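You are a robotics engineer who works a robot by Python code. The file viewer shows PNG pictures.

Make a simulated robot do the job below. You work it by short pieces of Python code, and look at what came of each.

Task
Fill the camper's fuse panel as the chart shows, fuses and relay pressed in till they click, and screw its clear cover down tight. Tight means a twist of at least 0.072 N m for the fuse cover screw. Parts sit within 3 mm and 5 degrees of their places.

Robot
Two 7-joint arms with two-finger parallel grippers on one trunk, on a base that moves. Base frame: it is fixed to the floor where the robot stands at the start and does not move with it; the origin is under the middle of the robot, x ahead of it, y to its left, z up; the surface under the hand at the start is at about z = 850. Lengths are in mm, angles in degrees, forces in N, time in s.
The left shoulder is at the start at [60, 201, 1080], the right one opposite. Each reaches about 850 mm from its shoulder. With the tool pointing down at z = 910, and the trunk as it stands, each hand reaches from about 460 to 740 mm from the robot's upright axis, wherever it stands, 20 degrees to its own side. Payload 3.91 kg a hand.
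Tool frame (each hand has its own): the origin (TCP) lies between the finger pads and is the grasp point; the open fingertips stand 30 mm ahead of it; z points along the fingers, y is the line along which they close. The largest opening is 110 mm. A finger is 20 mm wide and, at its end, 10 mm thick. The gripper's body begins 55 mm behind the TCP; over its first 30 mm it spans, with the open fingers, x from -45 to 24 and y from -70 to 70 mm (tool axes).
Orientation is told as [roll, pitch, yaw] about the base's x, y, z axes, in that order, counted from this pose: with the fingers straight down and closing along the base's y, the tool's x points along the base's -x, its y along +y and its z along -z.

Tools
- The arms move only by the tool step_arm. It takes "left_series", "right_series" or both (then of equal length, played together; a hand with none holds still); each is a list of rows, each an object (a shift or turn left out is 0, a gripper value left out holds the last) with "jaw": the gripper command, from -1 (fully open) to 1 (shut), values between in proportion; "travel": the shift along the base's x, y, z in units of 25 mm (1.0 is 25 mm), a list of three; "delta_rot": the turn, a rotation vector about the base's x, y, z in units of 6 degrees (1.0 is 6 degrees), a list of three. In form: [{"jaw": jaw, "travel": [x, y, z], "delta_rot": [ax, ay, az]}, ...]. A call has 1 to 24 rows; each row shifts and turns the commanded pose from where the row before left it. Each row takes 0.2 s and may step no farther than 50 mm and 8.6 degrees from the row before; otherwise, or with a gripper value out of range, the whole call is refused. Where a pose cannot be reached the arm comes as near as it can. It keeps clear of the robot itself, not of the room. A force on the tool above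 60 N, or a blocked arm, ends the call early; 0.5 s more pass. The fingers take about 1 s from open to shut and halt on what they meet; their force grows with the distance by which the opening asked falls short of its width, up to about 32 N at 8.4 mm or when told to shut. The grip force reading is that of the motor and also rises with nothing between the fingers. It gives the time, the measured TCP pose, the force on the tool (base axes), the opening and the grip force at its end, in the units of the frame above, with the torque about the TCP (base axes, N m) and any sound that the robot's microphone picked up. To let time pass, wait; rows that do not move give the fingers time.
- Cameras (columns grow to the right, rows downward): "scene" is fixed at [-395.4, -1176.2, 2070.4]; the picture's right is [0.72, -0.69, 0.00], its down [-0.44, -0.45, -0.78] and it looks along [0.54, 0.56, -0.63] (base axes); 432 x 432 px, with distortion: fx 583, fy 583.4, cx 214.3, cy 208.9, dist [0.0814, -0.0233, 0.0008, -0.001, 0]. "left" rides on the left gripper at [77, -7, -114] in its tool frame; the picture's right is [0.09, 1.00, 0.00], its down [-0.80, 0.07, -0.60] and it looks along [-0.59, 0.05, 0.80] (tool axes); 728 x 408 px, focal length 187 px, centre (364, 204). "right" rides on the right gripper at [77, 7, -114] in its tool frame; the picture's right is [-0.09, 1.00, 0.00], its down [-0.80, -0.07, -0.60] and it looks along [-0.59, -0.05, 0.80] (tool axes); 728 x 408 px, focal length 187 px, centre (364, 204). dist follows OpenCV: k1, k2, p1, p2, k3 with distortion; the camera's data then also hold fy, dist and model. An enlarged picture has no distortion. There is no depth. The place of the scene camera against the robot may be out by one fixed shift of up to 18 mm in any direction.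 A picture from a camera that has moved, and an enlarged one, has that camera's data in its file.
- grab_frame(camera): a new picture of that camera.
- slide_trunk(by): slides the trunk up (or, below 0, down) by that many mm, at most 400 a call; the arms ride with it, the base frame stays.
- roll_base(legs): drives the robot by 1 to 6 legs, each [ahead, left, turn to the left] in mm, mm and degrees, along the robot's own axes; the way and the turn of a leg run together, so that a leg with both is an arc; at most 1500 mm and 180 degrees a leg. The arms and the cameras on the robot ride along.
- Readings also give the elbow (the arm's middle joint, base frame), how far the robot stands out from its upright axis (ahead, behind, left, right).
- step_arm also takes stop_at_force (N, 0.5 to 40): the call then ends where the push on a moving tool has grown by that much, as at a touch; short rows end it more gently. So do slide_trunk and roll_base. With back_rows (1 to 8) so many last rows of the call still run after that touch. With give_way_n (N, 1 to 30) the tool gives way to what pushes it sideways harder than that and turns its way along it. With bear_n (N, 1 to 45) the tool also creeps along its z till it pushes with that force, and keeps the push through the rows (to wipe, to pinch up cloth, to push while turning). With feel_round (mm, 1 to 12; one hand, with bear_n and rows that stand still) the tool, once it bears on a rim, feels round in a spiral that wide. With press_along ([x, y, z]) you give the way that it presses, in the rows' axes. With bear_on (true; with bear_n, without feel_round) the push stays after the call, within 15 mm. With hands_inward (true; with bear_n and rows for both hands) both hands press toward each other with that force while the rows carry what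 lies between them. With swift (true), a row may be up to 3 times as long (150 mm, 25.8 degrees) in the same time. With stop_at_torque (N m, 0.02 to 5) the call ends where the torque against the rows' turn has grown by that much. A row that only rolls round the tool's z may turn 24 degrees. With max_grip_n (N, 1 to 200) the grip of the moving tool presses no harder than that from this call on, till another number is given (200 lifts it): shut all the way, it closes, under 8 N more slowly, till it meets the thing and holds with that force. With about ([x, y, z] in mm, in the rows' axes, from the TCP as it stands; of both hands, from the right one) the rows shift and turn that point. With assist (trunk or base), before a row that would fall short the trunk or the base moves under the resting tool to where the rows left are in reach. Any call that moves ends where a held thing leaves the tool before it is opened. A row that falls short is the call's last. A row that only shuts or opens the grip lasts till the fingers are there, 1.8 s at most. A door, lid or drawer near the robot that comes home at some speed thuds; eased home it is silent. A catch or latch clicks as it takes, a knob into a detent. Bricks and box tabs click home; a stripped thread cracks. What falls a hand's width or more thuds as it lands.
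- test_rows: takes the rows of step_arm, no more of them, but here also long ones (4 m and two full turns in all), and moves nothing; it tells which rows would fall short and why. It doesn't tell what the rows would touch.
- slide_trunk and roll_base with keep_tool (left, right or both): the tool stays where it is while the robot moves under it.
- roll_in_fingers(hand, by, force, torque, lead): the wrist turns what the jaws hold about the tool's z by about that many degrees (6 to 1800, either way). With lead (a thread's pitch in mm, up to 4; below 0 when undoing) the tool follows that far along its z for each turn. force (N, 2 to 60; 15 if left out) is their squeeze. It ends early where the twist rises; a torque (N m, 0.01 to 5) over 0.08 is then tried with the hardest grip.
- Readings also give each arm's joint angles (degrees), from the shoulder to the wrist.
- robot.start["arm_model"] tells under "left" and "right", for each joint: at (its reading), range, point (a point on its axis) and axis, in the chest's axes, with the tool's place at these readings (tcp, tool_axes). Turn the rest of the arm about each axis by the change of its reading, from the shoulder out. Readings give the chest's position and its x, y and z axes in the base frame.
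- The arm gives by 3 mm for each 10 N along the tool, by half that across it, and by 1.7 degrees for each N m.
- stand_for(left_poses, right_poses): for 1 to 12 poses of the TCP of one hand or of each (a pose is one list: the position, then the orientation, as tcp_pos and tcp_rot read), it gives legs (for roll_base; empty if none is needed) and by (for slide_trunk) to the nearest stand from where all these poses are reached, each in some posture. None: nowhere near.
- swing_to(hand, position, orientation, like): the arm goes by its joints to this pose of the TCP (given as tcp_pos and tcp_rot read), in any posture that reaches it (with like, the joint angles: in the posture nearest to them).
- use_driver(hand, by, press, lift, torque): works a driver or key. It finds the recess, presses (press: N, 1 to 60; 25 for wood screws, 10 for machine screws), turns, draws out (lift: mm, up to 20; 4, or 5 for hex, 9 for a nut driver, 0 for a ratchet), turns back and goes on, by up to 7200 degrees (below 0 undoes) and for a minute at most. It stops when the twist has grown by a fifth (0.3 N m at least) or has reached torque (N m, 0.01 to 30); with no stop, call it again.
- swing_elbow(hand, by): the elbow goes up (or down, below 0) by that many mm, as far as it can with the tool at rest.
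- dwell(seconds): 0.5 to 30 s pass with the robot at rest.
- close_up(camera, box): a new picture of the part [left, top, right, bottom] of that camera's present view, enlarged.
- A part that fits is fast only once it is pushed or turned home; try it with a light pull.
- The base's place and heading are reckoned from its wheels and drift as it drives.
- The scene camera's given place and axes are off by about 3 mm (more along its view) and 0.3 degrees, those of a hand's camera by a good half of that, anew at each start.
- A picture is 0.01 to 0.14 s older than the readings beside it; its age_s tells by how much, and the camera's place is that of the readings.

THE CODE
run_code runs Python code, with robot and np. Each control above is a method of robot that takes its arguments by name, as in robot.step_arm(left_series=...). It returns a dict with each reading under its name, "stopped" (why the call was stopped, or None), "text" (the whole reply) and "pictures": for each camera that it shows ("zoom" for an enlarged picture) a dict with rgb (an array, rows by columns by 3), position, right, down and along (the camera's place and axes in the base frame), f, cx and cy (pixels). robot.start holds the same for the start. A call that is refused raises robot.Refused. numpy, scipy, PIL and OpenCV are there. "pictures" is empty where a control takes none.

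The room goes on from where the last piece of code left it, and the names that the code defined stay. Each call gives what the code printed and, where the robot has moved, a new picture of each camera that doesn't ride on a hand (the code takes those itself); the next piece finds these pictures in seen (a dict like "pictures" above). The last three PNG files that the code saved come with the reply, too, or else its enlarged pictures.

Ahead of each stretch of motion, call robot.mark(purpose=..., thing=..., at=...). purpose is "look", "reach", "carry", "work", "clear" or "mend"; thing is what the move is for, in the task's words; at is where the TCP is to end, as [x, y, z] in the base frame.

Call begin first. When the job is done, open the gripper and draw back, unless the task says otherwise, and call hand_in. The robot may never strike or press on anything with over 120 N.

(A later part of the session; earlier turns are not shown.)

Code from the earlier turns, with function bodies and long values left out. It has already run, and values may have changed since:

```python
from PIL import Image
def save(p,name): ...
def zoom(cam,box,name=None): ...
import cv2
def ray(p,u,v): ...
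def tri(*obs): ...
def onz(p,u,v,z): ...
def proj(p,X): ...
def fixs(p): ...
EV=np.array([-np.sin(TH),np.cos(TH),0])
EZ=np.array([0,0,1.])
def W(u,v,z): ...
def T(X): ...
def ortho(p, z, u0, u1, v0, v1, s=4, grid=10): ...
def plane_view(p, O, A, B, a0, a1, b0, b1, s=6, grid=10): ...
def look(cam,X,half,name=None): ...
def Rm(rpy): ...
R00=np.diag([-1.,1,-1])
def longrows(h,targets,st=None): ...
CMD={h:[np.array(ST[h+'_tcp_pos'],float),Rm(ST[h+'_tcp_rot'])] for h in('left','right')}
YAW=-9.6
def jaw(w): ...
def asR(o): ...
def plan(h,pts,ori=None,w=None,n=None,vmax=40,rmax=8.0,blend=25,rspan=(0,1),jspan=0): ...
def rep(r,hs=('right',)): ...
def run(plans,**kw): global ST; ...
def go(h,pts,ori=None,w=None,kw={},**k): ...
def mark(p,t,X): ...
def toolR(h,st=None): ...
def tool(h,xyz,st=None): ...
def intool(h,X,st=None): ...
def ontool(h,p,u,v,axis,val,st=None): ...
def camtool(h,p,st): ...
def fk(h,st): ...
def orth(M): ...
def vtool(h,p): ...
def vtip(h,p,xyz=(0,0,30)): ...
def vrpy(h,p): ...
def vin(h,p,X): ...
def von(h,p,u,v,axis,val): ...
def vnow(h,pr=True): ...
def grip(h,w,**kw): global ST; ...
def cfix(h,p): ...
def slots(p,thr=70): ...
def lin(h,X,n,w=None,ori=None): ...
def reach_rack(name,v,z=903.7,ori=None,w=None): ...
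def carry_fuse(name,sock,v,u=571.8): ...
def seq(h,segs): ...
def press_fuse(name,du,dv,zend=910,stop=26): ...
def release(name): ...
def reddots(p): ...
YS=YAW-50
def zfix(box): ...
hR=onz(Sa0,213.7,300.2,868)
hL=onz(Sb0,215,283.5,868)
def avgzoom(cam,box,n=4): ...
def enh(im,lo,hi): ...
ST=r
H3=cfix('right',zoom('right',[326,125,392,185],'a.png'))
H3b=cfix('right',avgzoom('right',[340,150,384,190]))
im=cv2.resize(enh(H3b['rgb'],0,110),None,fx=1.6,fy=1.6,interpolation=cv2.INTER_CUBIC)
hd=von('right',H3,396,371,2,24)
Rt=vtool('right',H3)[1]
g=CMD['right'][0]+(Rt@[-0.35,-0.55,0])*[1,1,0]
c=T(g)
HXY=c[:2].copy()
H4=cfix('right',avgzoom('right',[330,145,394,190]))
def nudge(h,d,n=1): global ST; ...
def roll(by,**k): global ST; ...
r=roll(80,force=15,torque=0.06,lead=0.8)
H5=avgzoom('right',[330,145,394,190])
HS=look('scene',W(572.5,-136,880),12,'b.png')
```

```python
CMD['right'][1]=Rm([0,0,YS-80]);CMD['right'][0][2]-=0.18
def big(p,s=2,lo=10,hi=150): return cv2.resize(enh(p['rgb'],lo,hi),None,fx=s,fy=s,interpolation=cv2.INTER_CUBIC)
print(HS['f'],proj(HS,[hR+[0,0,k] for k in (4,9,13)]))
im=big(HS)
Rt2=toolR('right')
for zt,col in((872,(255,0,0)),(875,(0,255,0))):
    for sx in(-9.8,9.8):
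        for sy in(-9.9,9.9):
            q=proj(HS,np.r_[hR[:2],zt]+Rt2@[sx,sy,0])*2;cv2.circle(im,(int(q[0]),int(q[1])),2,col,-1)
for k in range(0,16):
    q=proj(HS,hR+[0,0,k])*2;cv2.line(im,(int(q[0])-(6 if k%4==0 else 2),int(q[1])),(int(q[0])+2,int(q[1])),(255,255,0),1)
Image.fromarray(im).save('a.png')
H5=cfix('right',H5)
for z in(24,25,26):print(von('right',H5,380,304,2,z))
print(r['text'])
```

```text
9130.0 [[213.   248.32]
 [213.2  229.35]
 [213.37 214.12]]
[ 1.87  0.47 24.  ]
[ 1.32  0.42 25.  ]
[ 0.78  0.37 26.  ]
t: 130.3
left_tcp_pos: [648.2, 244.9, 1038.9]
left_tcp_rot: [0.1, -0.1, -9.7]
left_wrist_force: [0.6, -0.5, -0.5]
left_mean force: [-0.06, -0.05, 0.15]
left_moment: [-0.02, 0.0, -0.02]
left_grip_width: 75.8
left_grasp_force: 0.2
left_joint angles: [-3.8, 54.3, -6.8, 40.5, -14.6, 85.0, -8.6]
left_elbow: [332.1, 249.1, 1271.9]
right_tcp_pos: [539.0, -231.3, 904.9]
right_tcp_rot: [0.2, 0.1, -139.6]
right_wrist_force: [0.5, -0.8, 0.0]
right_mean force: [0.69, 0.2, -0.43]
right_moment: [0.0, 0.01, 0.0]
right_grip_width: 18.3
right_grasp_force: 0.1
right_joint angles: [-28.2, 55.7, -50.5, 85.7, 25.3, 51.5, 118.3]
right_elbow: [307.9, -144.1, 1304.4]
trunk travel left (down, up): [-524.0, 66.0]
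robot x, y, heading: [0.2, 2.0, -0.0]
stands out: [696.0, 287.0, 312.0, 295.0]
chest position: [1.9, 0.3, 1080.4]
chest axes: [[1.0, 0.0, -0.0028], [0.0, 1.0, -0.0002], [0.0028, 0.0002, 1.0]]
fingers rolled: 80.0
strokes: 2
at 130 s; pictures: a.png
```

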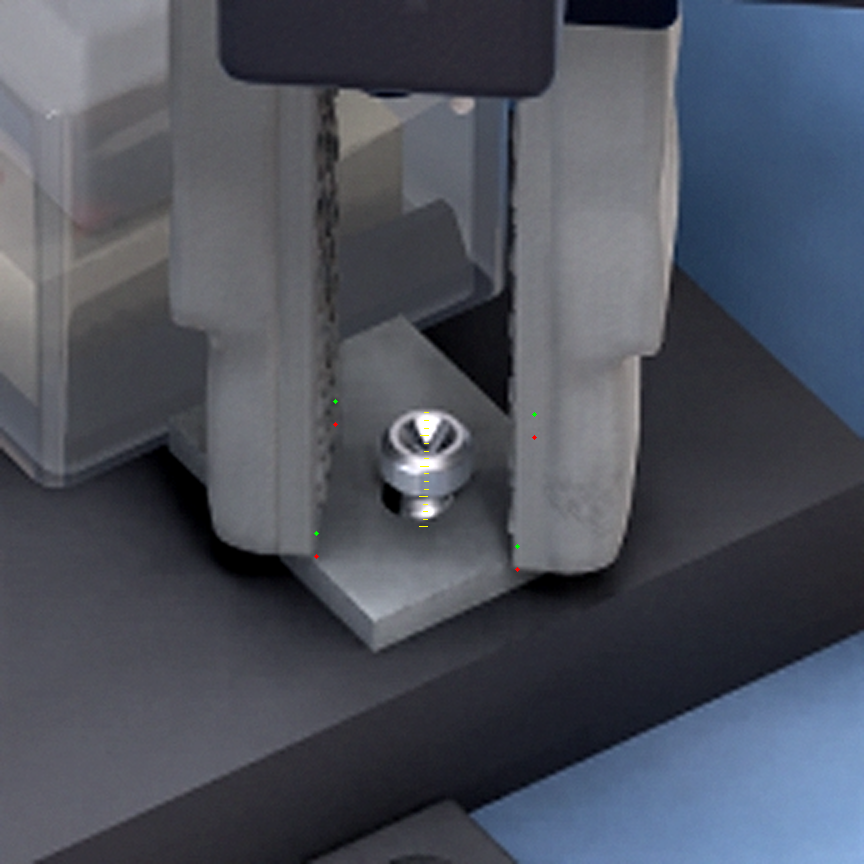

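```python
def yawnow(): return CMD['right'][1].as_euler('xyz',degrees=True)[2]
def rot_rows(a,n): return [{'delta_rot':[0,0,float(a)/n/6]} for _ in range(n)]
YA,YB=YAW-45,YAW-135
def brief(tag,r): print(tag,r['t'],T(r['right_tcp_pos']),'yaw',r['right_tcp_rot'][2],'F',T(r['right_wrist_force']),'Mz',r['right_moment'][2],'w',r['right_grip_width'],'g',r['right_grasp_force'],r['stopped'] or '',r.get('heard',''))
def back_shut(shift=None,force=15):
    global ST
    a=YA-yawnow();rows=[]
    if shift is not None:
        a1=min(a,8);rows.append({'travel':[float(x)/25 for x in shift],'delta_rot':[0,0,float(a1)/6],'jaw':jaw(13.8)});a-=a1;CMD['right'][0]=CMD['right'][0]+shift
    if a>0.1: rows+=rot_rows(a,int(np.ceil(a/23)))
    r=robot.step_arm(right_series=rows+[{'jaw':1}],max_grip_n=force);ST=r;CMD['right'][1]=Rm([0,0,YA]);brief(' shut',r);return r
def turn_open(n=4,tq=0.06):
    global ST
    r=robot.step_arm(right_series=rot_rows(YB-yawnow(),n)+[{'jaw':jaw(13.8)}],stop_at_torque=tq);ST=r
    CMD['right'][1]=Rm([0,0,r['right_tcp_rot'][2] if r['stopped'] else YB]);brief(' turn',r);return r
r=back_shut((Rt2@[1.0,0.1,0])*[1,1,0])
H6=avgzoom('right',[330,145,394,190]);Image.fromarray(enh(H6['rgb'],0,130)).save('a.png')
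r=turn_open()
for i in range(3):
    if r['stopped']: break
    back_shut();r=turn_open()
H7=avgzoom('right',[330,145,394,190]);Image.fromarray(enh(H7['rgb'],0,130)).save('b.png')
HS=look('scene',W(572.5,-136,880),12);Image.fromarray(big(HS)).save('c.png')
```

```text
shut 132.6 [ 571.06 -137.09  905.6 ] yaw -54.4 F [ 1.33 -0.69  0.5 ] Mz -0.04 w 7.8 g 21.6  
 turn 133.9 [ 571.32 -137.45  905.9 ] yaw -144.7 F [ 0.03 -0.81  0.  ] Mz 0.02 w 13.8 g 0.0  
 shut 136.0 [ 571.03 -136.89  905.4 ] yaw -54.2 F [ 0.46  2.11 -0.4 ] Mz -0.01 w 8.6 g 13.2  
 turn 137.7 [ 571.23 -138.07  906.2 ] yaw -144.5 F [ 0.38 -0.44 -0.3 ] Mz 0.03 w 14.1 g 0.0  
 shut 139.8 [ 571.22 -136.85  905.8 ] yaw -54.4 F [0.24 2.17 2.5 ] Mz 0.02 w 8.2 g 23.4  
 turn 141.4 [ 570.47 -137.79  904.1 ] yaw -144.7 F [ 0.71  0.02 -0.7 ] Mz 0.02 w 13.9 g 0.1  
 shut 143.2 [ 570.99 -137.3   905.4 ] yaw -54.2 F [-0.09  2.32  0.8 ] Mz -0.03 w 8.2 g 13.3  
 turn 144.5 [ 570.8  -138.55  904.7 ] yaw -144.6 F [ 0.36  0.26 -1.  ] Mz -0.01 w 14.2 g 0.0
at 145 s; pictures: scene, a.png, b.png, c.png
```

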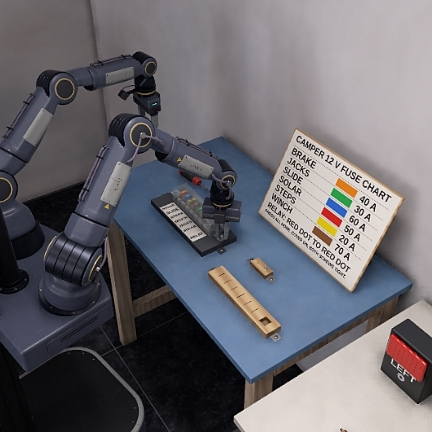

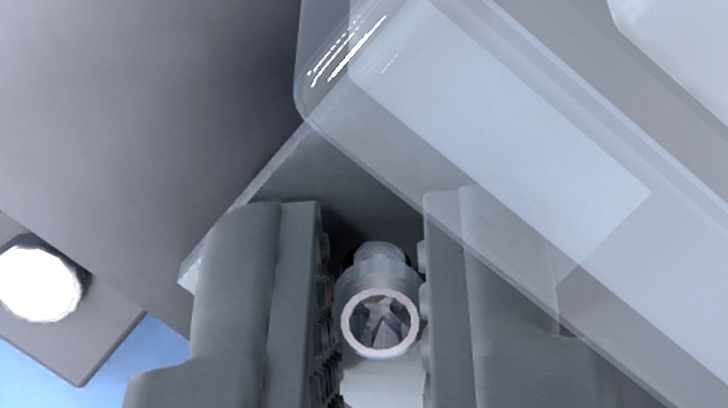

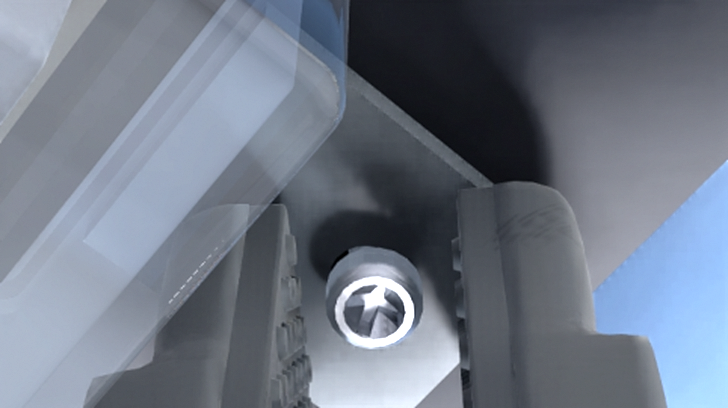

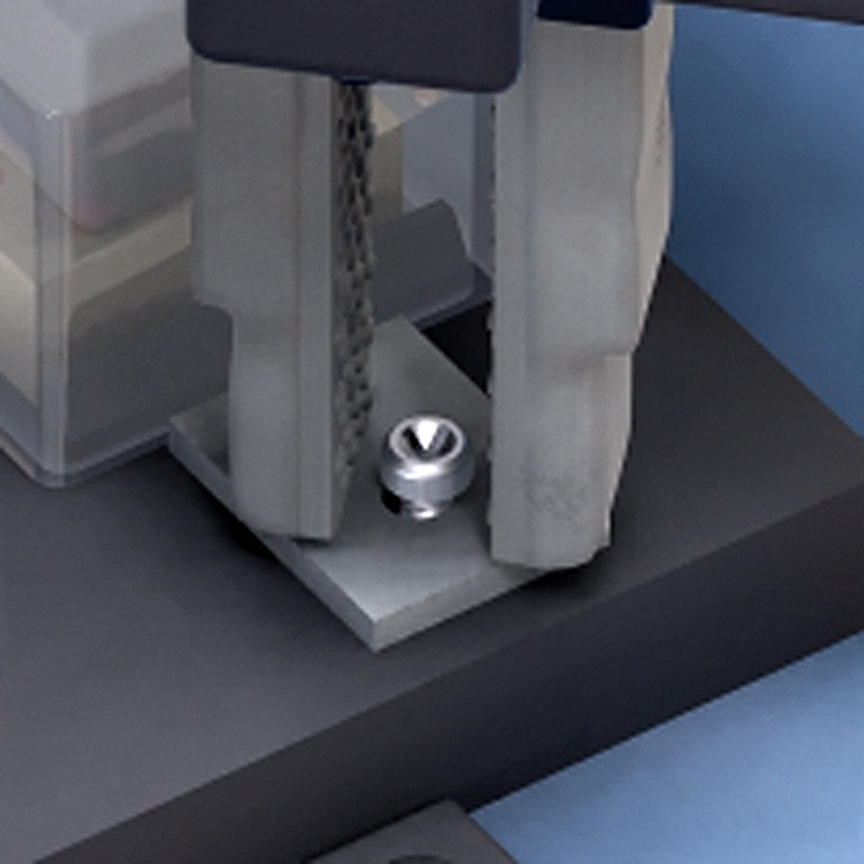

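```python
for i in range(9):
    back_shut(0.3*EV-0.5*EZ if i==5 else None);r=turn_open()
    if r['stopped']: break
H7=avgzoom('right',[330,145,394,190]);Image.fromarray(enh(H7['rgb'],0,130)).save('b.png')
def scene_screw(hc,name):
    p=look('scene',np.r_[hc[:2],880],12);im=big(p);Rt_=toolR('right');w=ST['right_grip_width']/2+0.75
    for zt,col in((872,(255,0,0)),(875,(0,255,0))):
        for sy in(-w,w):
            q=proj(p,np.r_[hc[:2],zt]+Rt_@[-11,sy,0])*2;cv2.circle(im,(int(q[0]),int(q[1])),2,col,-1)
    for k in (4,9,13):
        q=proj(p,hc+[0,0,k])*2;cv2.line(im,(int(q[0])-3,int(q[1])),(int(q[0])+3,int(q[1])),(255,255,0),1)
    Image.fromarray(im).save(name);return p
HS=scene_screw(hR,'c.png')
```

```text
shut 146.6 [ 572.55 -136.93  905.6 ] yaw -54.6 F [1.26 0.92 0.5 ] Mz 0.0 w 8.2 g 23.8  
 turn 148.1 [ 572.47 -137.05  906.  ] yaw -144.5 F [-0.31  0.66  0.8 ] Mz -0.03 w 14.1 g 0.1  
 shut 150.0 [ 571.9  -138.46  904.7 ] yaw -54.3 F [2.3  0.79 0.5 ] Mz -0.03 w 8.2 g 14.4  
 turn 151.5 [ 571.47 -138.94  904.9 ] yaw -144.7 F [-0.48  0.43 -0.2 ] Mz -0.01 w 14.0 g 0.0  
 shut 153.6 [ 571.74 -138.09  905.1 ] yaw -54.4 F [ 1.63 -0.03  0.3 ] Mz 0.01 w 8.0 g 24.4  
 turn 154.9 [ 571.5  -137.31  905.1 ] yaw -144.6 F [ 0.28  0.76 -0.7 ] Mz 0.0 w 13.9 g 0.0  
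 shut 156.8 [ 570.47 -137.19  904.6 ] yaw -54.3 F [-0.6   2.33 -0.6 ] Mz 0.03 w 8.4 g 15.2  
 turn 158.3 [ 571.16 -137.68  905.4 ] yaw -144.7 F [ 0.28  0.15 -0.1 ] Mz 0.01 w 14.1 g 0.1  
 shut 160.4 [ 571.3  -136.74  906.  ] yaw -54.5 F [-0.25  2.7  -0.1 ] Mz -0.01 w 7.9 g 23.5  
 turn 162.0 [ 570.19 -137.94  905.3 ] yaw -144.7 F [ 1.04 -0.13  0.1 ] Mz 0.04 w 13.9 g 0.1  
 shut 164.0 [ 571.6  -136.69  904.2 ] yaw -54.6 F [ 1.81  0.1  -0.4 ] Mz -0.01 w 8.0 g 15.1  
 turn 165.5 [ 570.99 -137.3   903.7 ] yaw -144.4 F [-0.17  0.99 -0.5 ] Mz 0.0 w 14.1 g 0.1  
 shut 167.6 [ 571.4  -136.72  904.5 ] yaw -54.4 F [ 1.02 -0.03  1.  ] Mz -0.02 w 7.8 g 23.7  
 turn 169.1 [ 570.78 -137.23  903.7 ] yaw -144.6 F [-0.31  0.66  0.  ] Mz -0.02 w 14.1 g 0.0  
 shut 171.0 [ 570.63 -137.56  903.5 ] yaw -54.4 F [0.84 0.45 0.5 ] Mz 0.01 w 8.0 g 15.1  
 turn 172.9 [ 570.73 -137.55  904.5 ] yaw -144.3 F [ 0.39  0.07 -0.4 ] Mz 0.0 w 14.2 g 0.1  
 shut 175.0 [ 569.91 -136.87  905.4 ] yaw -54.6 F [-1.38  1.59  3.5 ] Mz 0.01 w 7.7 g 24.4  
 turn 176.7 [ 571.83 -137.46  906.1 ] yaw -144.7 F [ 0.3   0.05 -0.2 ] Mz -0.01 w 13.9 g 0.0
at 177 s; pictures: scene, b.png, c.png
```

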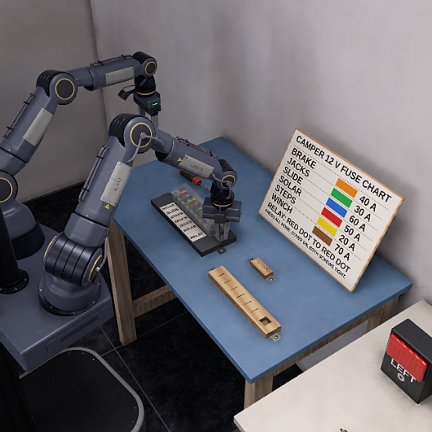

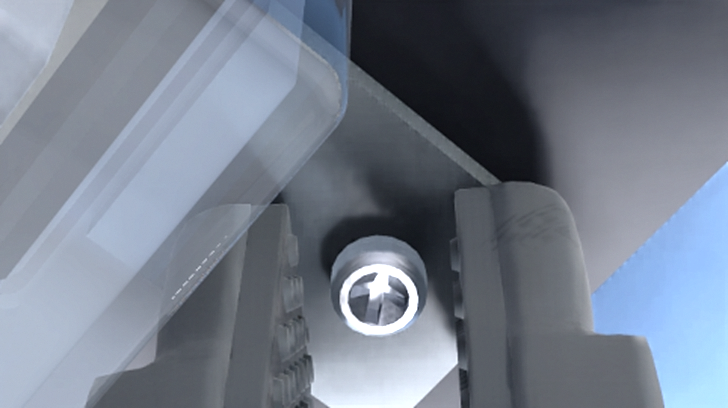

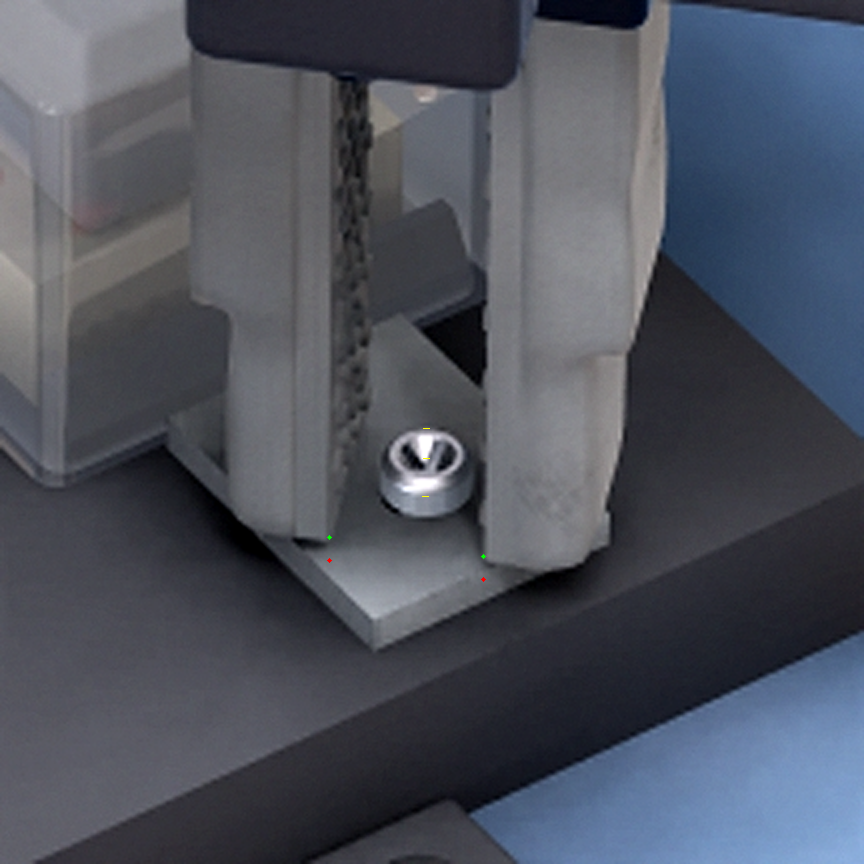

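```python
for i in range(7):
    back_shut(-1.2*EZ if i==0 else None);r=turn_open(n=4 if i<2 else 6)
    if r['stopped']: break
print(r['text'])
H7=avgzoom('right',[330,145,394,190]);Image.fromarray(enh(H7['rgb'],0,130)).save('b.png')
HS=scene_screw(hR,'c.png')
```

```text
shut 178.7 [ 570.53 -136.36  904.6 ] yaw -54.2 F [1.07 0.28 2.9 ] Mz 0.0 w 8.1 g 15.8  
 turn 180.2 [ 570.02 -136.35  904.6 ] yaw -144.5 F [-0.69  0.49  1.8 ] Mz -0.02 w 14.2 g 0.1  
 shut 181.9 [ 570.94 -137.61  905.4 ] yaw -54.4 F [2.36 1.01 2.1 ] Mz 0.02 w 8.3 g 12.7  
 turn 183.2 [ 570.14 -137.04  904.2 ] yaw -144.7 F [ 0.84 -0.77  1.6 ] Mz -0.02 w 13.9 g 0.0  
 shut 185.3 [ 571.82 -137.97  904.7 ] yaw -54.7 F [1.03 0.48 1.7 ] Mz 0.04 w 8.3 g 15.5  
 turn 187.2 [ 570.83 -138.14  904.2 ] yaw -144.8 F [ 0.54 -0.21  1.2 ] Mz 0.05 w 14.2 g 0.0  
 shut 189.4 [ 570.76 -137.74  904.2 ] yaw -54.4 F [1.07 0.28 2.9 ] Mz -0.01 w 8.3 g 23.9  
 turn 191.1 [ 570.39 -137.91  904.2 ] yaw -109.6 F [ 2.07 -1.47  0.1 ] Mz -0.01 w 8.2 g 23.7 stopped in row 5 (right hand): the torque grew by the amount asked; the commanded pose is now the measured one 
t: 191.1
left_tcp_pos: [648.4, 244.7, 1038.9]
left_tcp_rot: [0.1, -0.1, -9.7]
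left_wrist_force: [-1.3, 0.3, 0.2]
left_moment: [0.04, -0.05, -0.02]
left_grip_width: 75.8
left_grasp_force: 0.0
left_joint angles: [-3.8, 54.3, -6.8, 40.6, -14.6, 84.9, -8.6]
left_elbow: [333.0, 251.6, 1275.1]
right_tcp_pos: [539.4, -231.1, 904.2]
right_tcp_rot: [0.1, 0.0, -109.6]
right_wrist_force: [1.8, -1.8, 0.1]
right_moment: [-0.04, -0.11, -0.01]
right_grip_width: 8.2
right_grasp_force: 23.7
right_joint angles: [-24.3, 52.7, -42.9, 85.3, 16.9, 49.9, 94.1]
right_elbow: [301.6, -167.8, 1309.2]
right joints allow a turn about the tool's z of: [100.0, -310.0]
trunk travel left (down, up): [-524.0, 66.0]
robot x, y, heading: [0.2, 2.0, -0.0]
stands out: [696.0, 287.0, 312.0, 294.0]
chest position: [4.4, 0.7, 1081.6]
chest axes: [[1.0, 0.0, -0.003], [0.0, 1.0, -0.0001], [0.003, 0.0001, 1.0]]
stopped in row 5 (right hand): the torque grew by the amount asked; the commanded pose is now the measured one
at 191 s; pictures: scene, b.png, c.png
```

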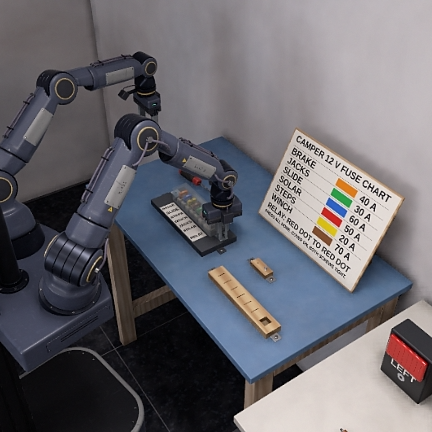

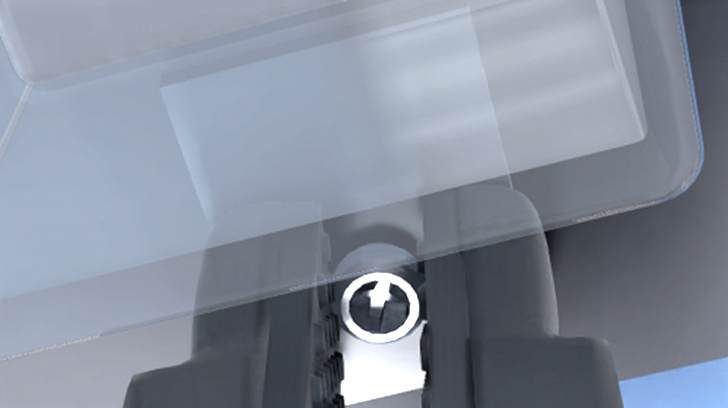

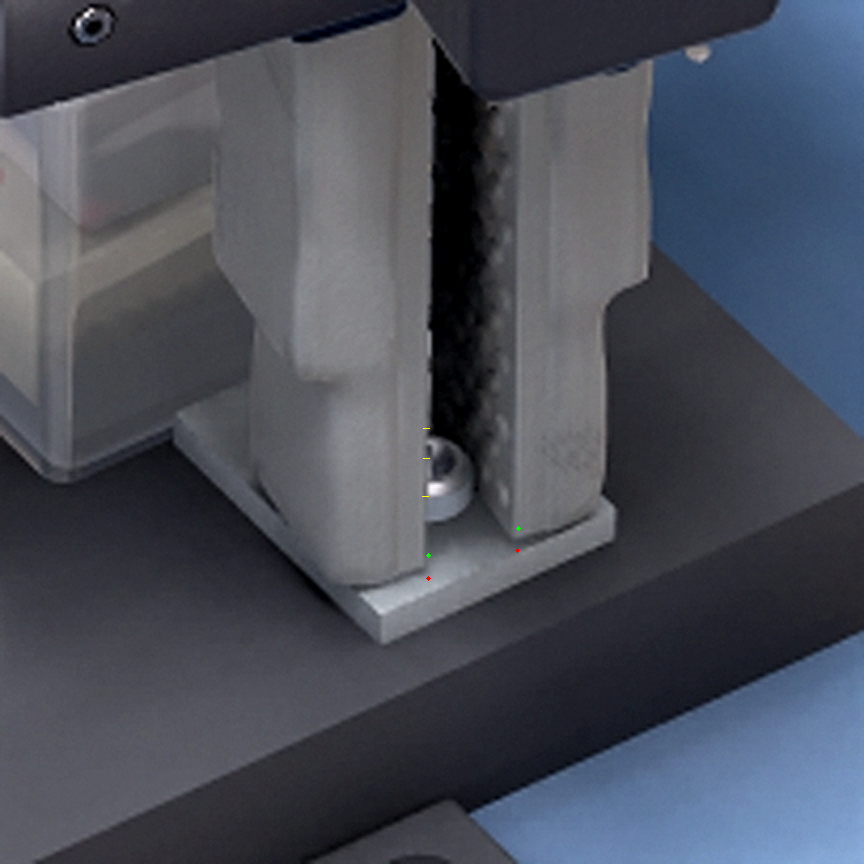

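```python
def lefthole(name):
    q=proj(robot.grab_frame(camera='left')['pictures']['left'],W(572.5,136,872))
    p=avgzoom('left',[int(x) for x in np.r_[q-[32,18],q+[32,18]]])
    im=ortho(p,868,558,588,120,150,s=24,grid=5);Image.fromarray(enh(im,0,70)).save(name);return p
pL=lefthole('a.png')
Sb=look('scene',W(572.8,137,880),18,'b.png')
```

```text
at 191 s; pictures: a.png, b.png
```

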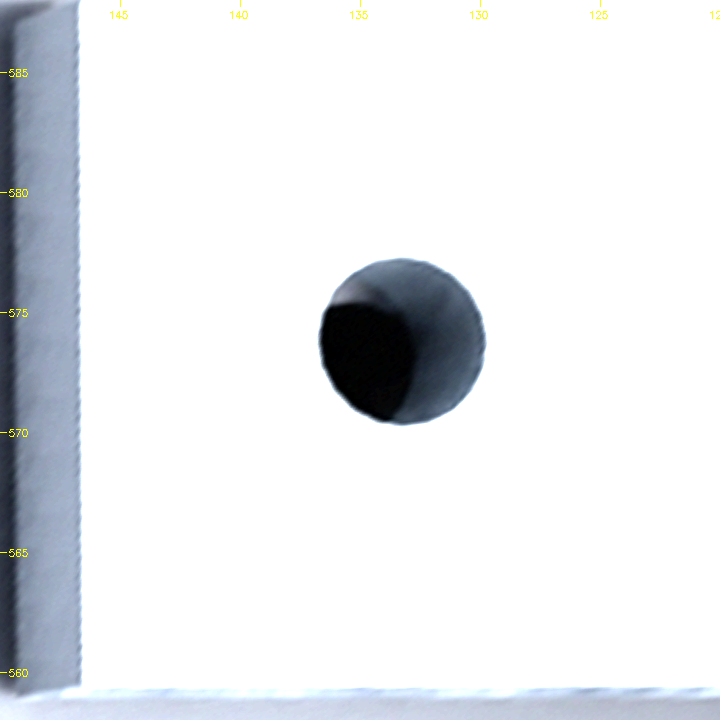

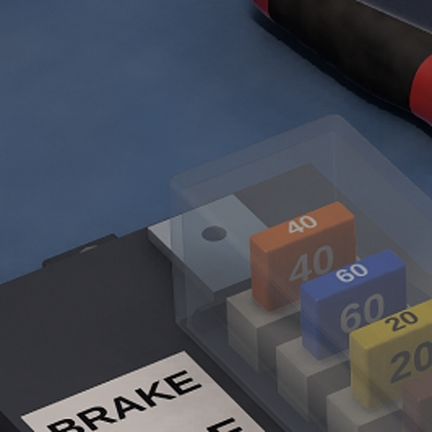

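```python
XR=CMD['right'][0].copy();print('screw R cmd',T(XR))
ST_R=ST
r=robot.step_arm(right_series=rot_rows(45,3)+[{'jaw':jaw(15)}]);ST=r;brief('ease',r)
CMD['right']=[XR+[0,0,0.7],Rm(ST_R['right_tcp_rot'])];CMD['right'][1]=Rm([0,0,ST_R['right_tcp_rot'][2]+45])
c=T(CMD['right'][0]);g=W(600.6,-317.7,915)
mark('reach','second cover screw',W(600.6,-317.7,899))
r=go('right',[W(c[0],c[1],940),W(600.6,-317.7,940),g],YS,17,blend=18,vmax=30,jspan=0.3)
J1=cfix('right',zoom('right',[326,130,392,185],'a.png'))
J1S=look('scene',W(572.5,-136,880),12);Image.fromarray(big(J1S)).save('b.png')
pL=lefthole('c.png');print(vrpy('right',J1))
```

```text
screw R cmd [ 573.11 -135.5   902.32]
ease 192.5 [ 571.36 -138.86  903.4 ] yaw -64.7 F [-0.18  0.48 -0.5 ] Mz 0.0 w 15.0 g 0.0  
right t 195.6 uvz [ 598.81 -320.32  915.4 ] cmd [ 600.6 -317.7  915. ] rot [0.2, 0.5, -59.4] F [-0.36  0.95 -0.8 ] M [-0.02, -0.01, -0.01] w 18.2 g 0.2 stop None
    ["right joints allow a turn about the tool's z of: [170.0, -230.0]"]
[  0.24   0.47 -59.36]
at 196 s; pictures: scene, a.png, b.png, c.png
```

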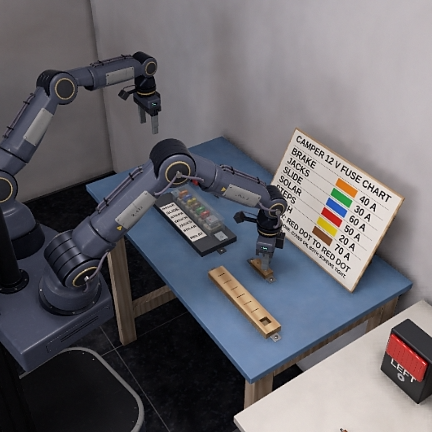

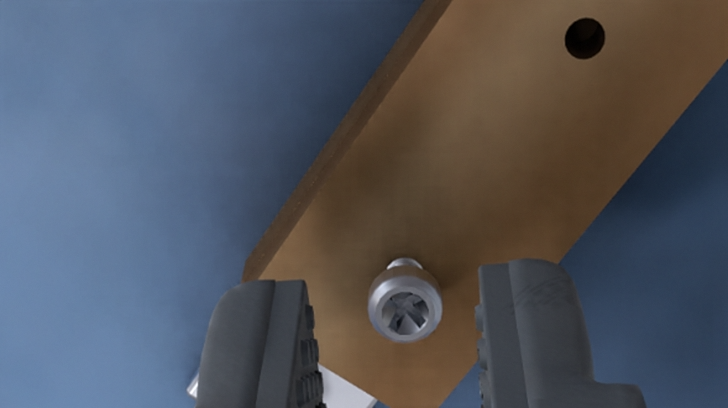

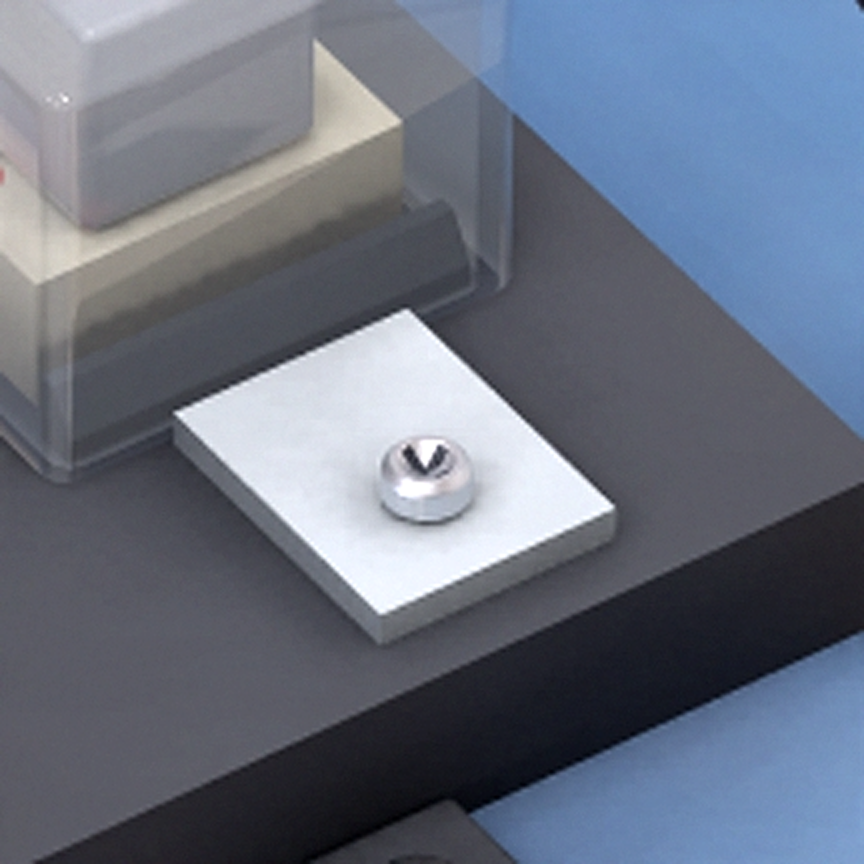

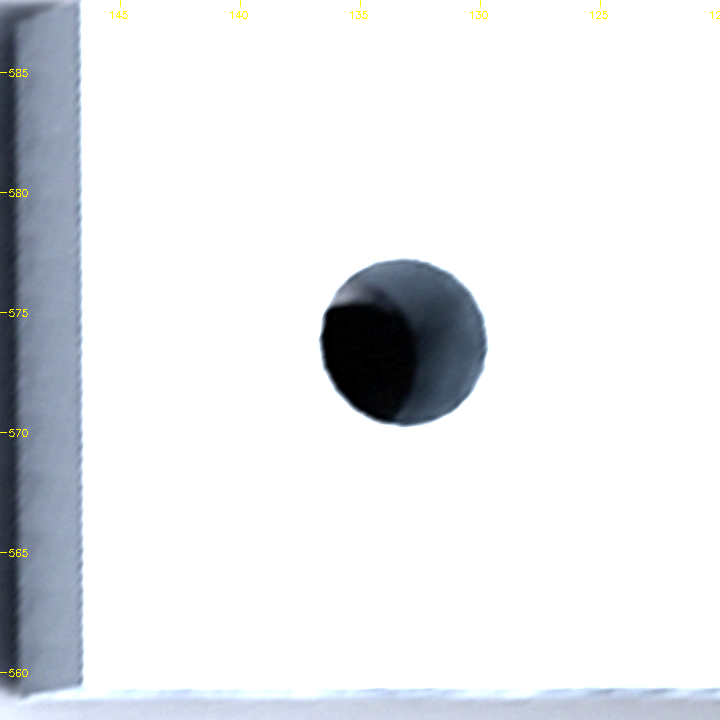

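```python
for dz in(-1,0,1): print(dz,T(onz(J1,406,314.5,874.5+dz)),T(onz(J1,585,38,862+dz)))
sc=onz(J1,406,314.5,874.5)
CMD['right'][1]=Rm(vrpy('right',J1))
RtS=Rm([0,0,YS]).as_matrix()@R00
g=sc-RtS@[0.8,0.3,25];g[2]=899;print(T(g))
r=go('right',[g],YS,n=3)
J2=cfix('right',zoom('right',[326,140,392,190],'a.png'))
```

```text
-1 [ 602.18 -317.79  873.5 ] [ 602.36 -281.16  861.  ]
0 [ 601.88 -317.38  874.5 ] [ 602.09 -281.    862.  ]
1 [ 601.59 -316.98  875.5 ] [ 601.82 -280.84  863.  ]
[ 602.17 -318.19  899.  ]
right t 196.6 uvz [ 599.56 -320.6   899.7 ] cmd [ 602.17 -318.19  899.  ] rot [-0.3, -0.1, -59.5] F [ 0.44 -0.23  1.1 ] M [0.03, -0.01, -0.01] w 18.2 g 0.0 stop None
    ["right joints allow a turn about the tool's z of: [170.0, -230.0]"]
at 197 s; pictures: scene, a.png
```

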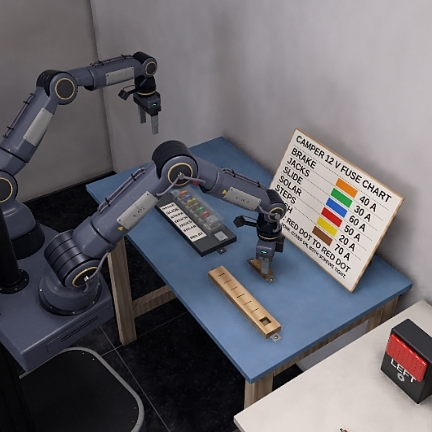

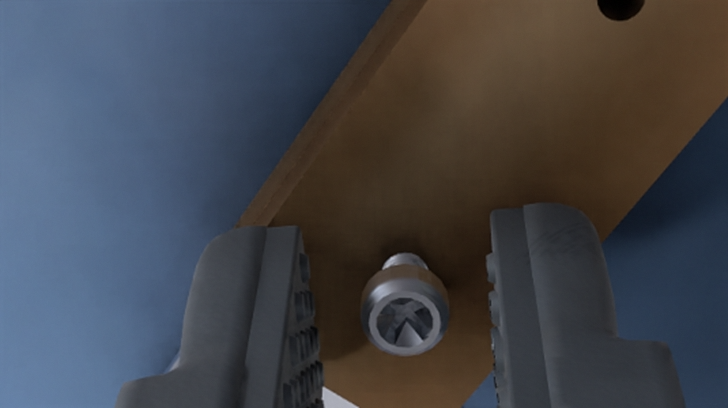

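```python
r=grip('right',0,max_grip_n=200)
assert 6<r['right_grip_width']<10
g=W(573.7,134.9,922)
mark('carry','second cover screw to the left tab',g)
c=T(CMD['right'][0])
pl=plan('right',[W(c[0],c[1],975),W(573.7,134.9,975),g],blend=25)
print(robot.test_rows(right_series=pl[0])['text'])
r=run({'right':pl})
J3=cfix('right',avgzoom('right',[326,125,392,185]));Image.fromarray(enh(J3['rgb'],0,150)).save('a.png')
J3L=look('left',W(572.5,136,880),40,'b.png')
J3b=cfix('right',avgzoom('right',[340,150,384,190]))
Image.fromarray(enh(J3b['rgb'],0,90)).save('c.png')
```

```text
right t 197.6 uvz [ 599.43 -321.03  899.9 ] cmd [ 602.17 -318.19  899.  ] rot [-0.2, 0.0, -60.0] F [-0.02  0.1  -0.1 ] M [0.02, 0.03, 0.0] w 7.7 g 32.2 stop None
    ["right joints allow a turn about the tool's z of: [170.0, -230.0]"]
every row is in reach
right t 202.1 uvz [570.47 134.42 924.1 ] cmd [573.7 134.9 922. ] rot [-0.1, -0.2, -59.9] F [-1.23  0.1  -0.7 ] M [0.0, 0.0, 0.01] w 7.7 g 32.2 stop None
    ["right joints allow a turn about the tool's z of: [100.0, -280.0]"]
at 202 s; pictures: scene, a.png, b.png, c.png
```

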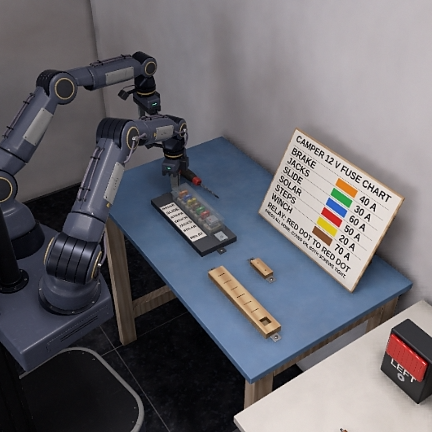

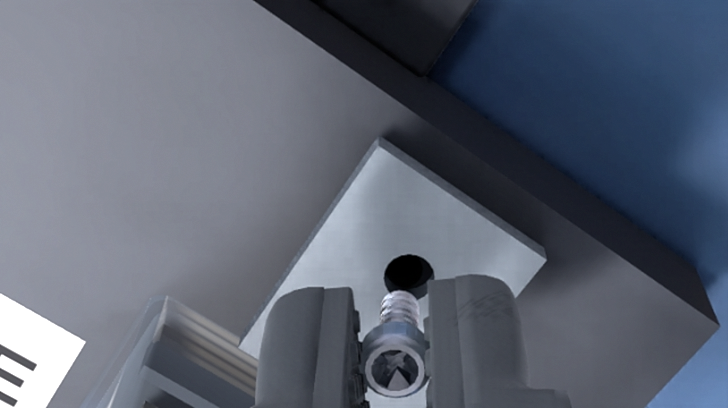

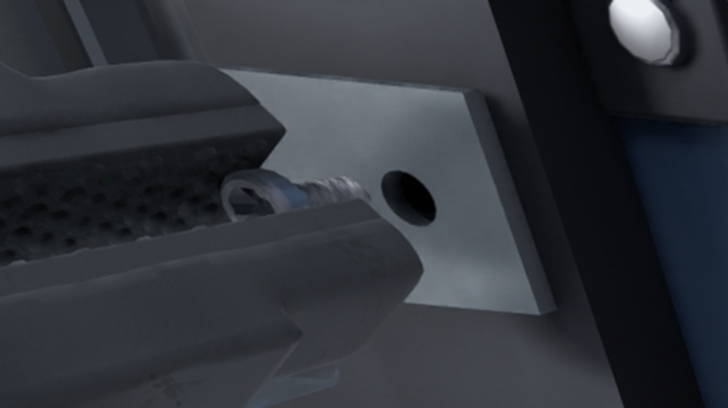

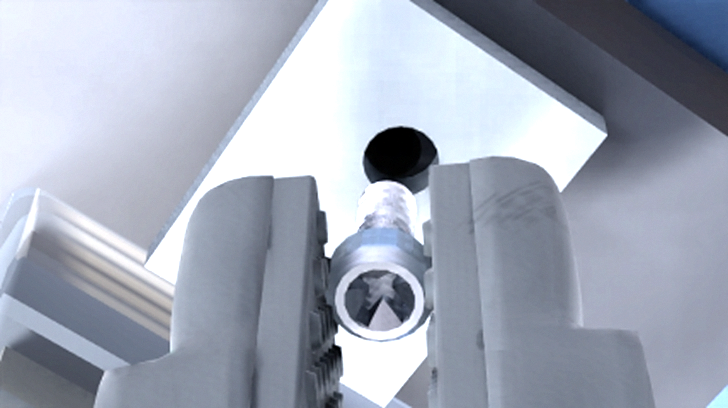

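```python
hd=von('right',J3,395.5,369,2,24.3);tipe=von('right',J3,399,290.5,0,hd[0]+2.3);print('head',hd,'tip edge',tipe)
for z in(870,871,872):
    cs=[onz(J3,*q,z) for q in[(379,146),(547,259),(239,347)]]
    print(z,'tab hole',vin('right',J3,onz(J3,409,277,z)),'sides',np.linalg.norm(cs[0]-cs[1]),np.linalg.norm(cs[0]-cs[2]),'thread',vin('right',J3b,onz(J3b,394,151,z-4)))
# left camera: sideways offset of screw head and hole from a common vertical
hc=onz(J3L,409,198,872);d=hc-J3L['position'];side=np.cross(d,EZ);side/=np.linalg.norm(side);print(T(side))
Image.fromarray(enh(plane_view(J3L,np.r_[hc[:2],0],side,-EZ,-15,15,-905,-862,s=16,grid=2),0,140)).save('a.png')
```

```text
head [ 1.04  0.27 24.3 ] tip edge [ 3.34  0.92 41.4 ]
870 tab hole [ 0.23  2.06 51.99] sides 28.267985526771362 36.311492697558435 thread [-0.59  1.36 56.  ]
871 tab hole [ 0.7   2.09 50.99] sides 28.097780393252584 36.0928565850913 thread [-0.13  1.39 55.  ]
872 tab hole [ 1.16  2.13 49.99] sides 27.92757525973392 35.87422047262412 thread [ 0.33  1.43 54.  ]
[-0.97 -0.24  0.  ]
at 202 s; pictures: a.png
```

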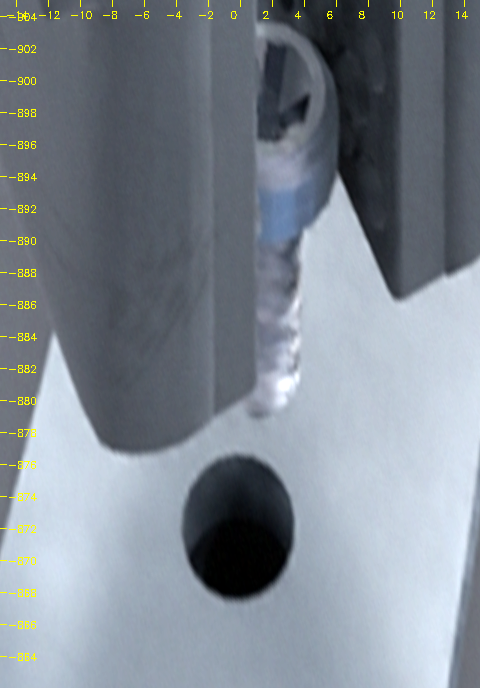

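```python
Rt=vtool('right',J3)[1]
g=CMD['right'][0]+(Rt@[-0.8,0.8,0])*[1,1,0];c=T(g);print(c)
mark('carry','second cover screw into the left hole',W(c[0],c[1],905))
r=run({'right':seq('right',[(W(c[0],c[1],917),2),(W(c[0],c[1],902.6),8)])},stop_at_force=3)
HXY2=c[:2].copy()
J4=avgzoom('right',[330,145,394,190]);Image.fromarray(enh(J4['rgb'],0,130)).save('a.png')
J4L=look('left',W(572.5,136,880),40,'b.png')
```

```text
[574.83 134.79 922.  ]
right t 204.2 uvz [572.7  132.67 910.8 ] cmd [572.7  132.67 910.8 ] rot [-0.2, -0.1, -59.9] F [-0.62  0.1   0.3 ] M [-0.01, 0.01, 0.03] w 7.7 g 31.9 stop stopped in row 8 (right hand): the force on the tool changed by as much as was asked; the commanded pose now lies on the row's line, as far along as the tool got
    ["right joints allow a turn about the tool's z of: [110.0, -280.0]", "stopped in row 8 (right hand): the force on the tool changed by as much as was asked; the commanded pose now lies on the row's line, as far along as the tool got"]
at 204 s; pictures: scene, a.png, b.png
```

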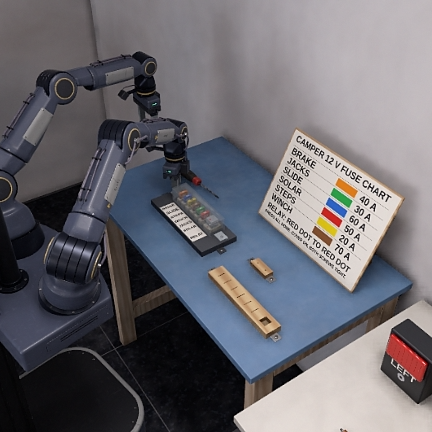

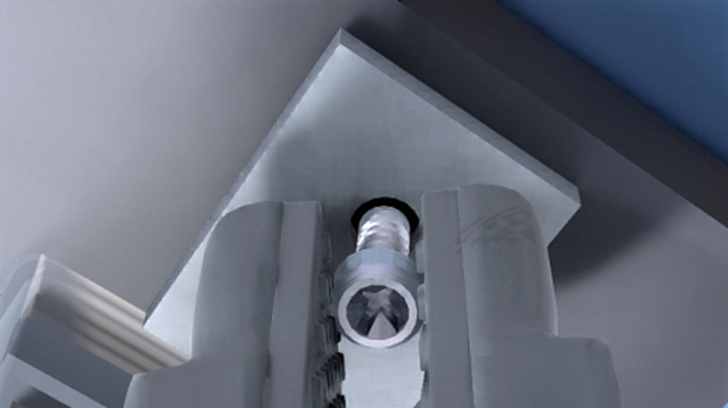

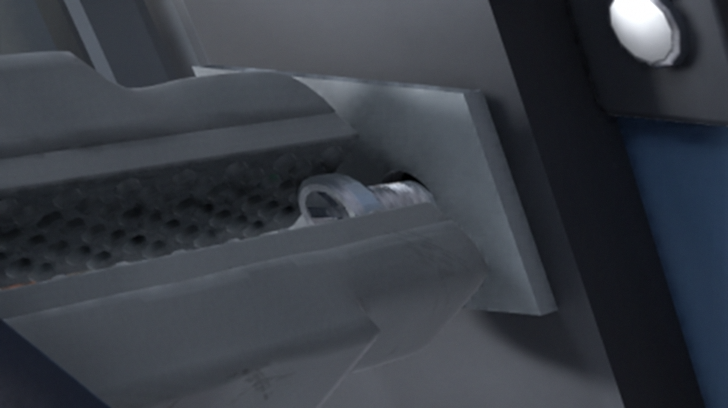

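```python
CMD['right']=[W(HXY2[0],HXY2[1],909.2),Rm([0,0,YS])]
J4=cfix('right',J4)
for z in(871,872):
    cs=[onz(J4,*q,z) for q in[(339,42),(581,205),(143,327)]]
    e1=(cs[1]-cs[0]);e2=(cs[2]-cs[0]);print(z,np.linalg.norm(e1),np.linalg.norm(e2))
    cs0=[onz(J3,*q,871.4) for q in[(379,146),(547,259),(239,347)]];h0=onz(J3,409,277,871.4);t0=onz(J3b,394,151,867.4)
    sh=np.mean(cs,0)-np.mean(cs0,0);print('shift',T(sh),'tab hole',vin('right',J4,h0+sh),'thread',vin('right',J4,t0+sh))
print('head',von('right',J4,379,312.5,2,24.3),'tip',von('right',J4,383,206.5,2,41.4))
J4L=avgzoom('left',[int(x) for x in np.r_[proj(robot.grab_frame(camera='left')['pictures']['left'],W(572.5,136,878))-[32,18],proj(robot.grab_frame(camera='left')['pictures']['left'],W(572.5,136,878))+[32,18]]])
a=enh(plane_view(J4L,np.r_[hc[:2],0],side,-EZ,-15,15,-895,-862,s=16,grid=2),0,140)
Image.fromarray(a).save('a.png')
Image.fromarray(enh(ortho(J3b,867.4,565,585,125,145,s=32,grid=2),0,45)).save('b.png')
print(T(J4L['position']),T(J3L['position']),T(h0),T(t0))
```

```text
871 28.437059295857605 36.30215099953252
shift [-0.91  0.27 -0.4 ] tab hole [ 2.42  0.87 38.19] thread [ 1.59  0.18 42.2 ]
872 28.25037207225287 36.063830021597596
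shift [-1.16  0.67  0.6 ] tab hole [ 2.89  0.93 37.19] thread [ 2.06  0.24 41.2 ]
head [ 0.82  0.28 24.3 ] tip [ 3.27  0.87 41.4 ]
[ 521.24  345.16 1152.5 ] [ 521.34  345.18 1152.5 ] [574.7 136.8 871.4] [574.69 135.7  867.4 ]
at 204 s; pictures: a.png, b.png
```

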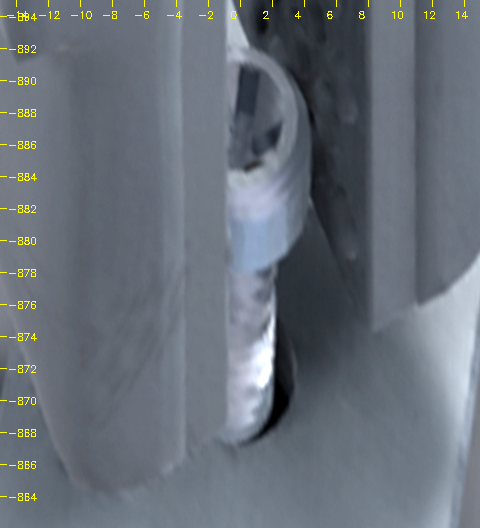

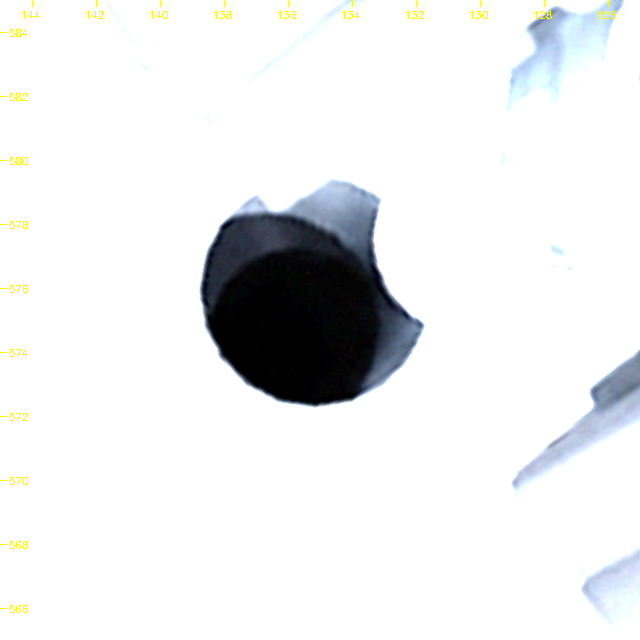

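```python
g=CMD['right'][0]+(Rt@[0.85,-0.6,0])*[1,1,0];c=T(g);print(c)
r=run({'right':seq('right',[(W(c[0],c[1],909.4),1),(W(c[0],c[1],909.0),1),(W(c[0],c[1],902.6),4)])},stop_at_force=3.5)
HXY2=c[:2].copy()
J5=avgzoom('right',[330,145,394,190]);Image.fromarray(enh(J5['rgb'],0,130)).save('a.png')
J5L=look('left',W(572.5,136,880),40,'b.png')
```

```text
[573.82 135.07 909.2 ]
right t 205.7 uvz [572.46 134.05 903.4 ] cmd [573.82 135.07 902.6 ] rot [-0.4, 0.0, -59.9] F [0.24 0.95 2.9 ] M [0.0, -0.01, 0.01] w 7.9 g 31.7 stop None
    ["right joints allow a turn about the tool's z of: [110.0, -280.0]"]
at 206 s; pictures: scene, a.png, b.png
```

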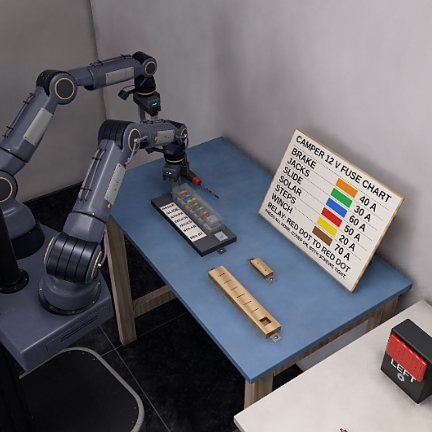

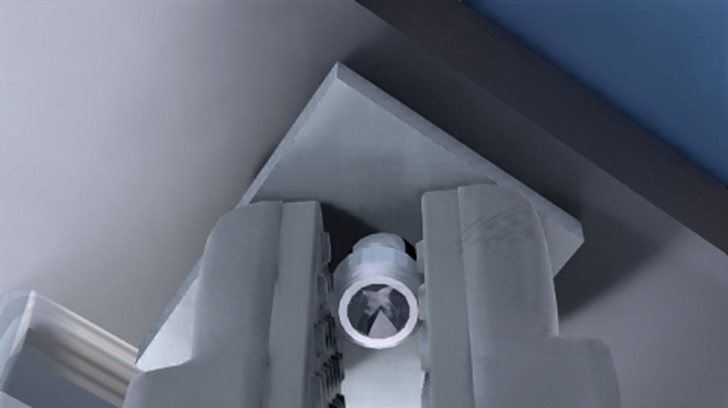

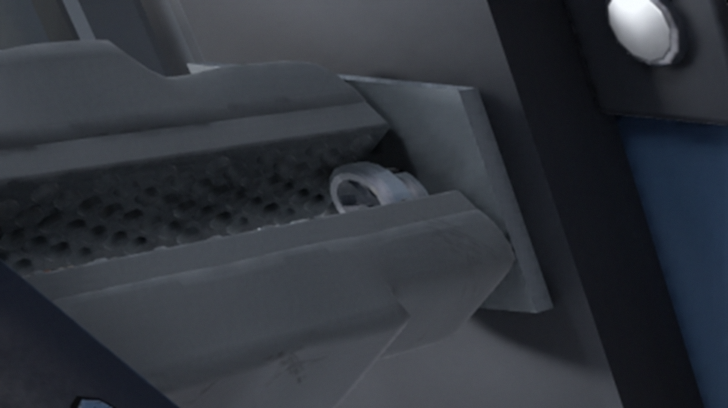

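```python
mark('work','screw the second cover screw down',CMD['right'][0])
r=turn_open()
def lview(name):
    q=proj(robot.grab_frame(camera='left')['pictures']['left'],W(572.5,136,878))
    p=avgzoom('left',[int(x) for x in np.r_[q-[32,18],q+[32,18]]]);Image.fromarray(enh(p['rgb'],0,140)).save(name);return p
J6=avgzoom('right',[330,145,394,190]);Image.fromarray(enh(J6['rgb'],0,130)).save('a.png')
for i in range(4):
    if r['stopped']: break
    back_shut();r=turn_open()
J7=avgzoom('right',[330,145,394,190]);Image.fromarray(enh(J7['rgb'],0,130)).save('b.png')
J7S=scene_screw(hL,'c.png')
```

```text
turn 207.3 [571.36 133.35 905.2 ] yaw -145.0 F [-1.4  2.3  1.8] Mz -0.04 w 13.5 g 0.0  
 shut 209.2 [572.69 133.27 904.1 ] yaw -54.4 F [ 2.2   1.99 -0.2 ] Mz 0.0 w 8.3 g 12.5  
 turn 210.7 [572.41 133.13 904.1 ] yaw -144.8 F [-0.86  1.48  0.2 ] Mz 0.0 w 13.1 g 0.0  
 shut 212.6 [572.56 133.45 904.  ] yaw -54.4 F [0.54 2.22 1.2 ] Mz -0.03 w 8.2 g 21.6  
 turn 214.2 [572.36 133.42 904.1 ] yaw -144.8 F [0.19 2.47 0.  ] Mz 0.02 w 14.0 g 0.0  
 shut 216.3 [572.96 132.91 904.4 ] yaw -54.4 F [ 1.44  1.66 -0.7 ] Mz -0.01 w 7.8 g 21.5  
 turn 217.8 [571.18 135.05 904.4 ] yaw -144.9 F [-0.46  1.54 -0.1 ] Mz 0.02 w 13.4 g 0.0  
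 shut 219.7 [572.54 134.16 905.1 ] yaw -54.7 F [-0.05  0.3   1.9 ] Mz 0.01 w 8.2 g 14.9  
 turn 221.0 [571.1  133.11 904.3 ] yaw -145.0 F [-1.71  1.13 -0.7 ] Mz -0.04 w 13.9 g 0.0
at 221 s; pictures: scene, a.png, b.png, c.png
```

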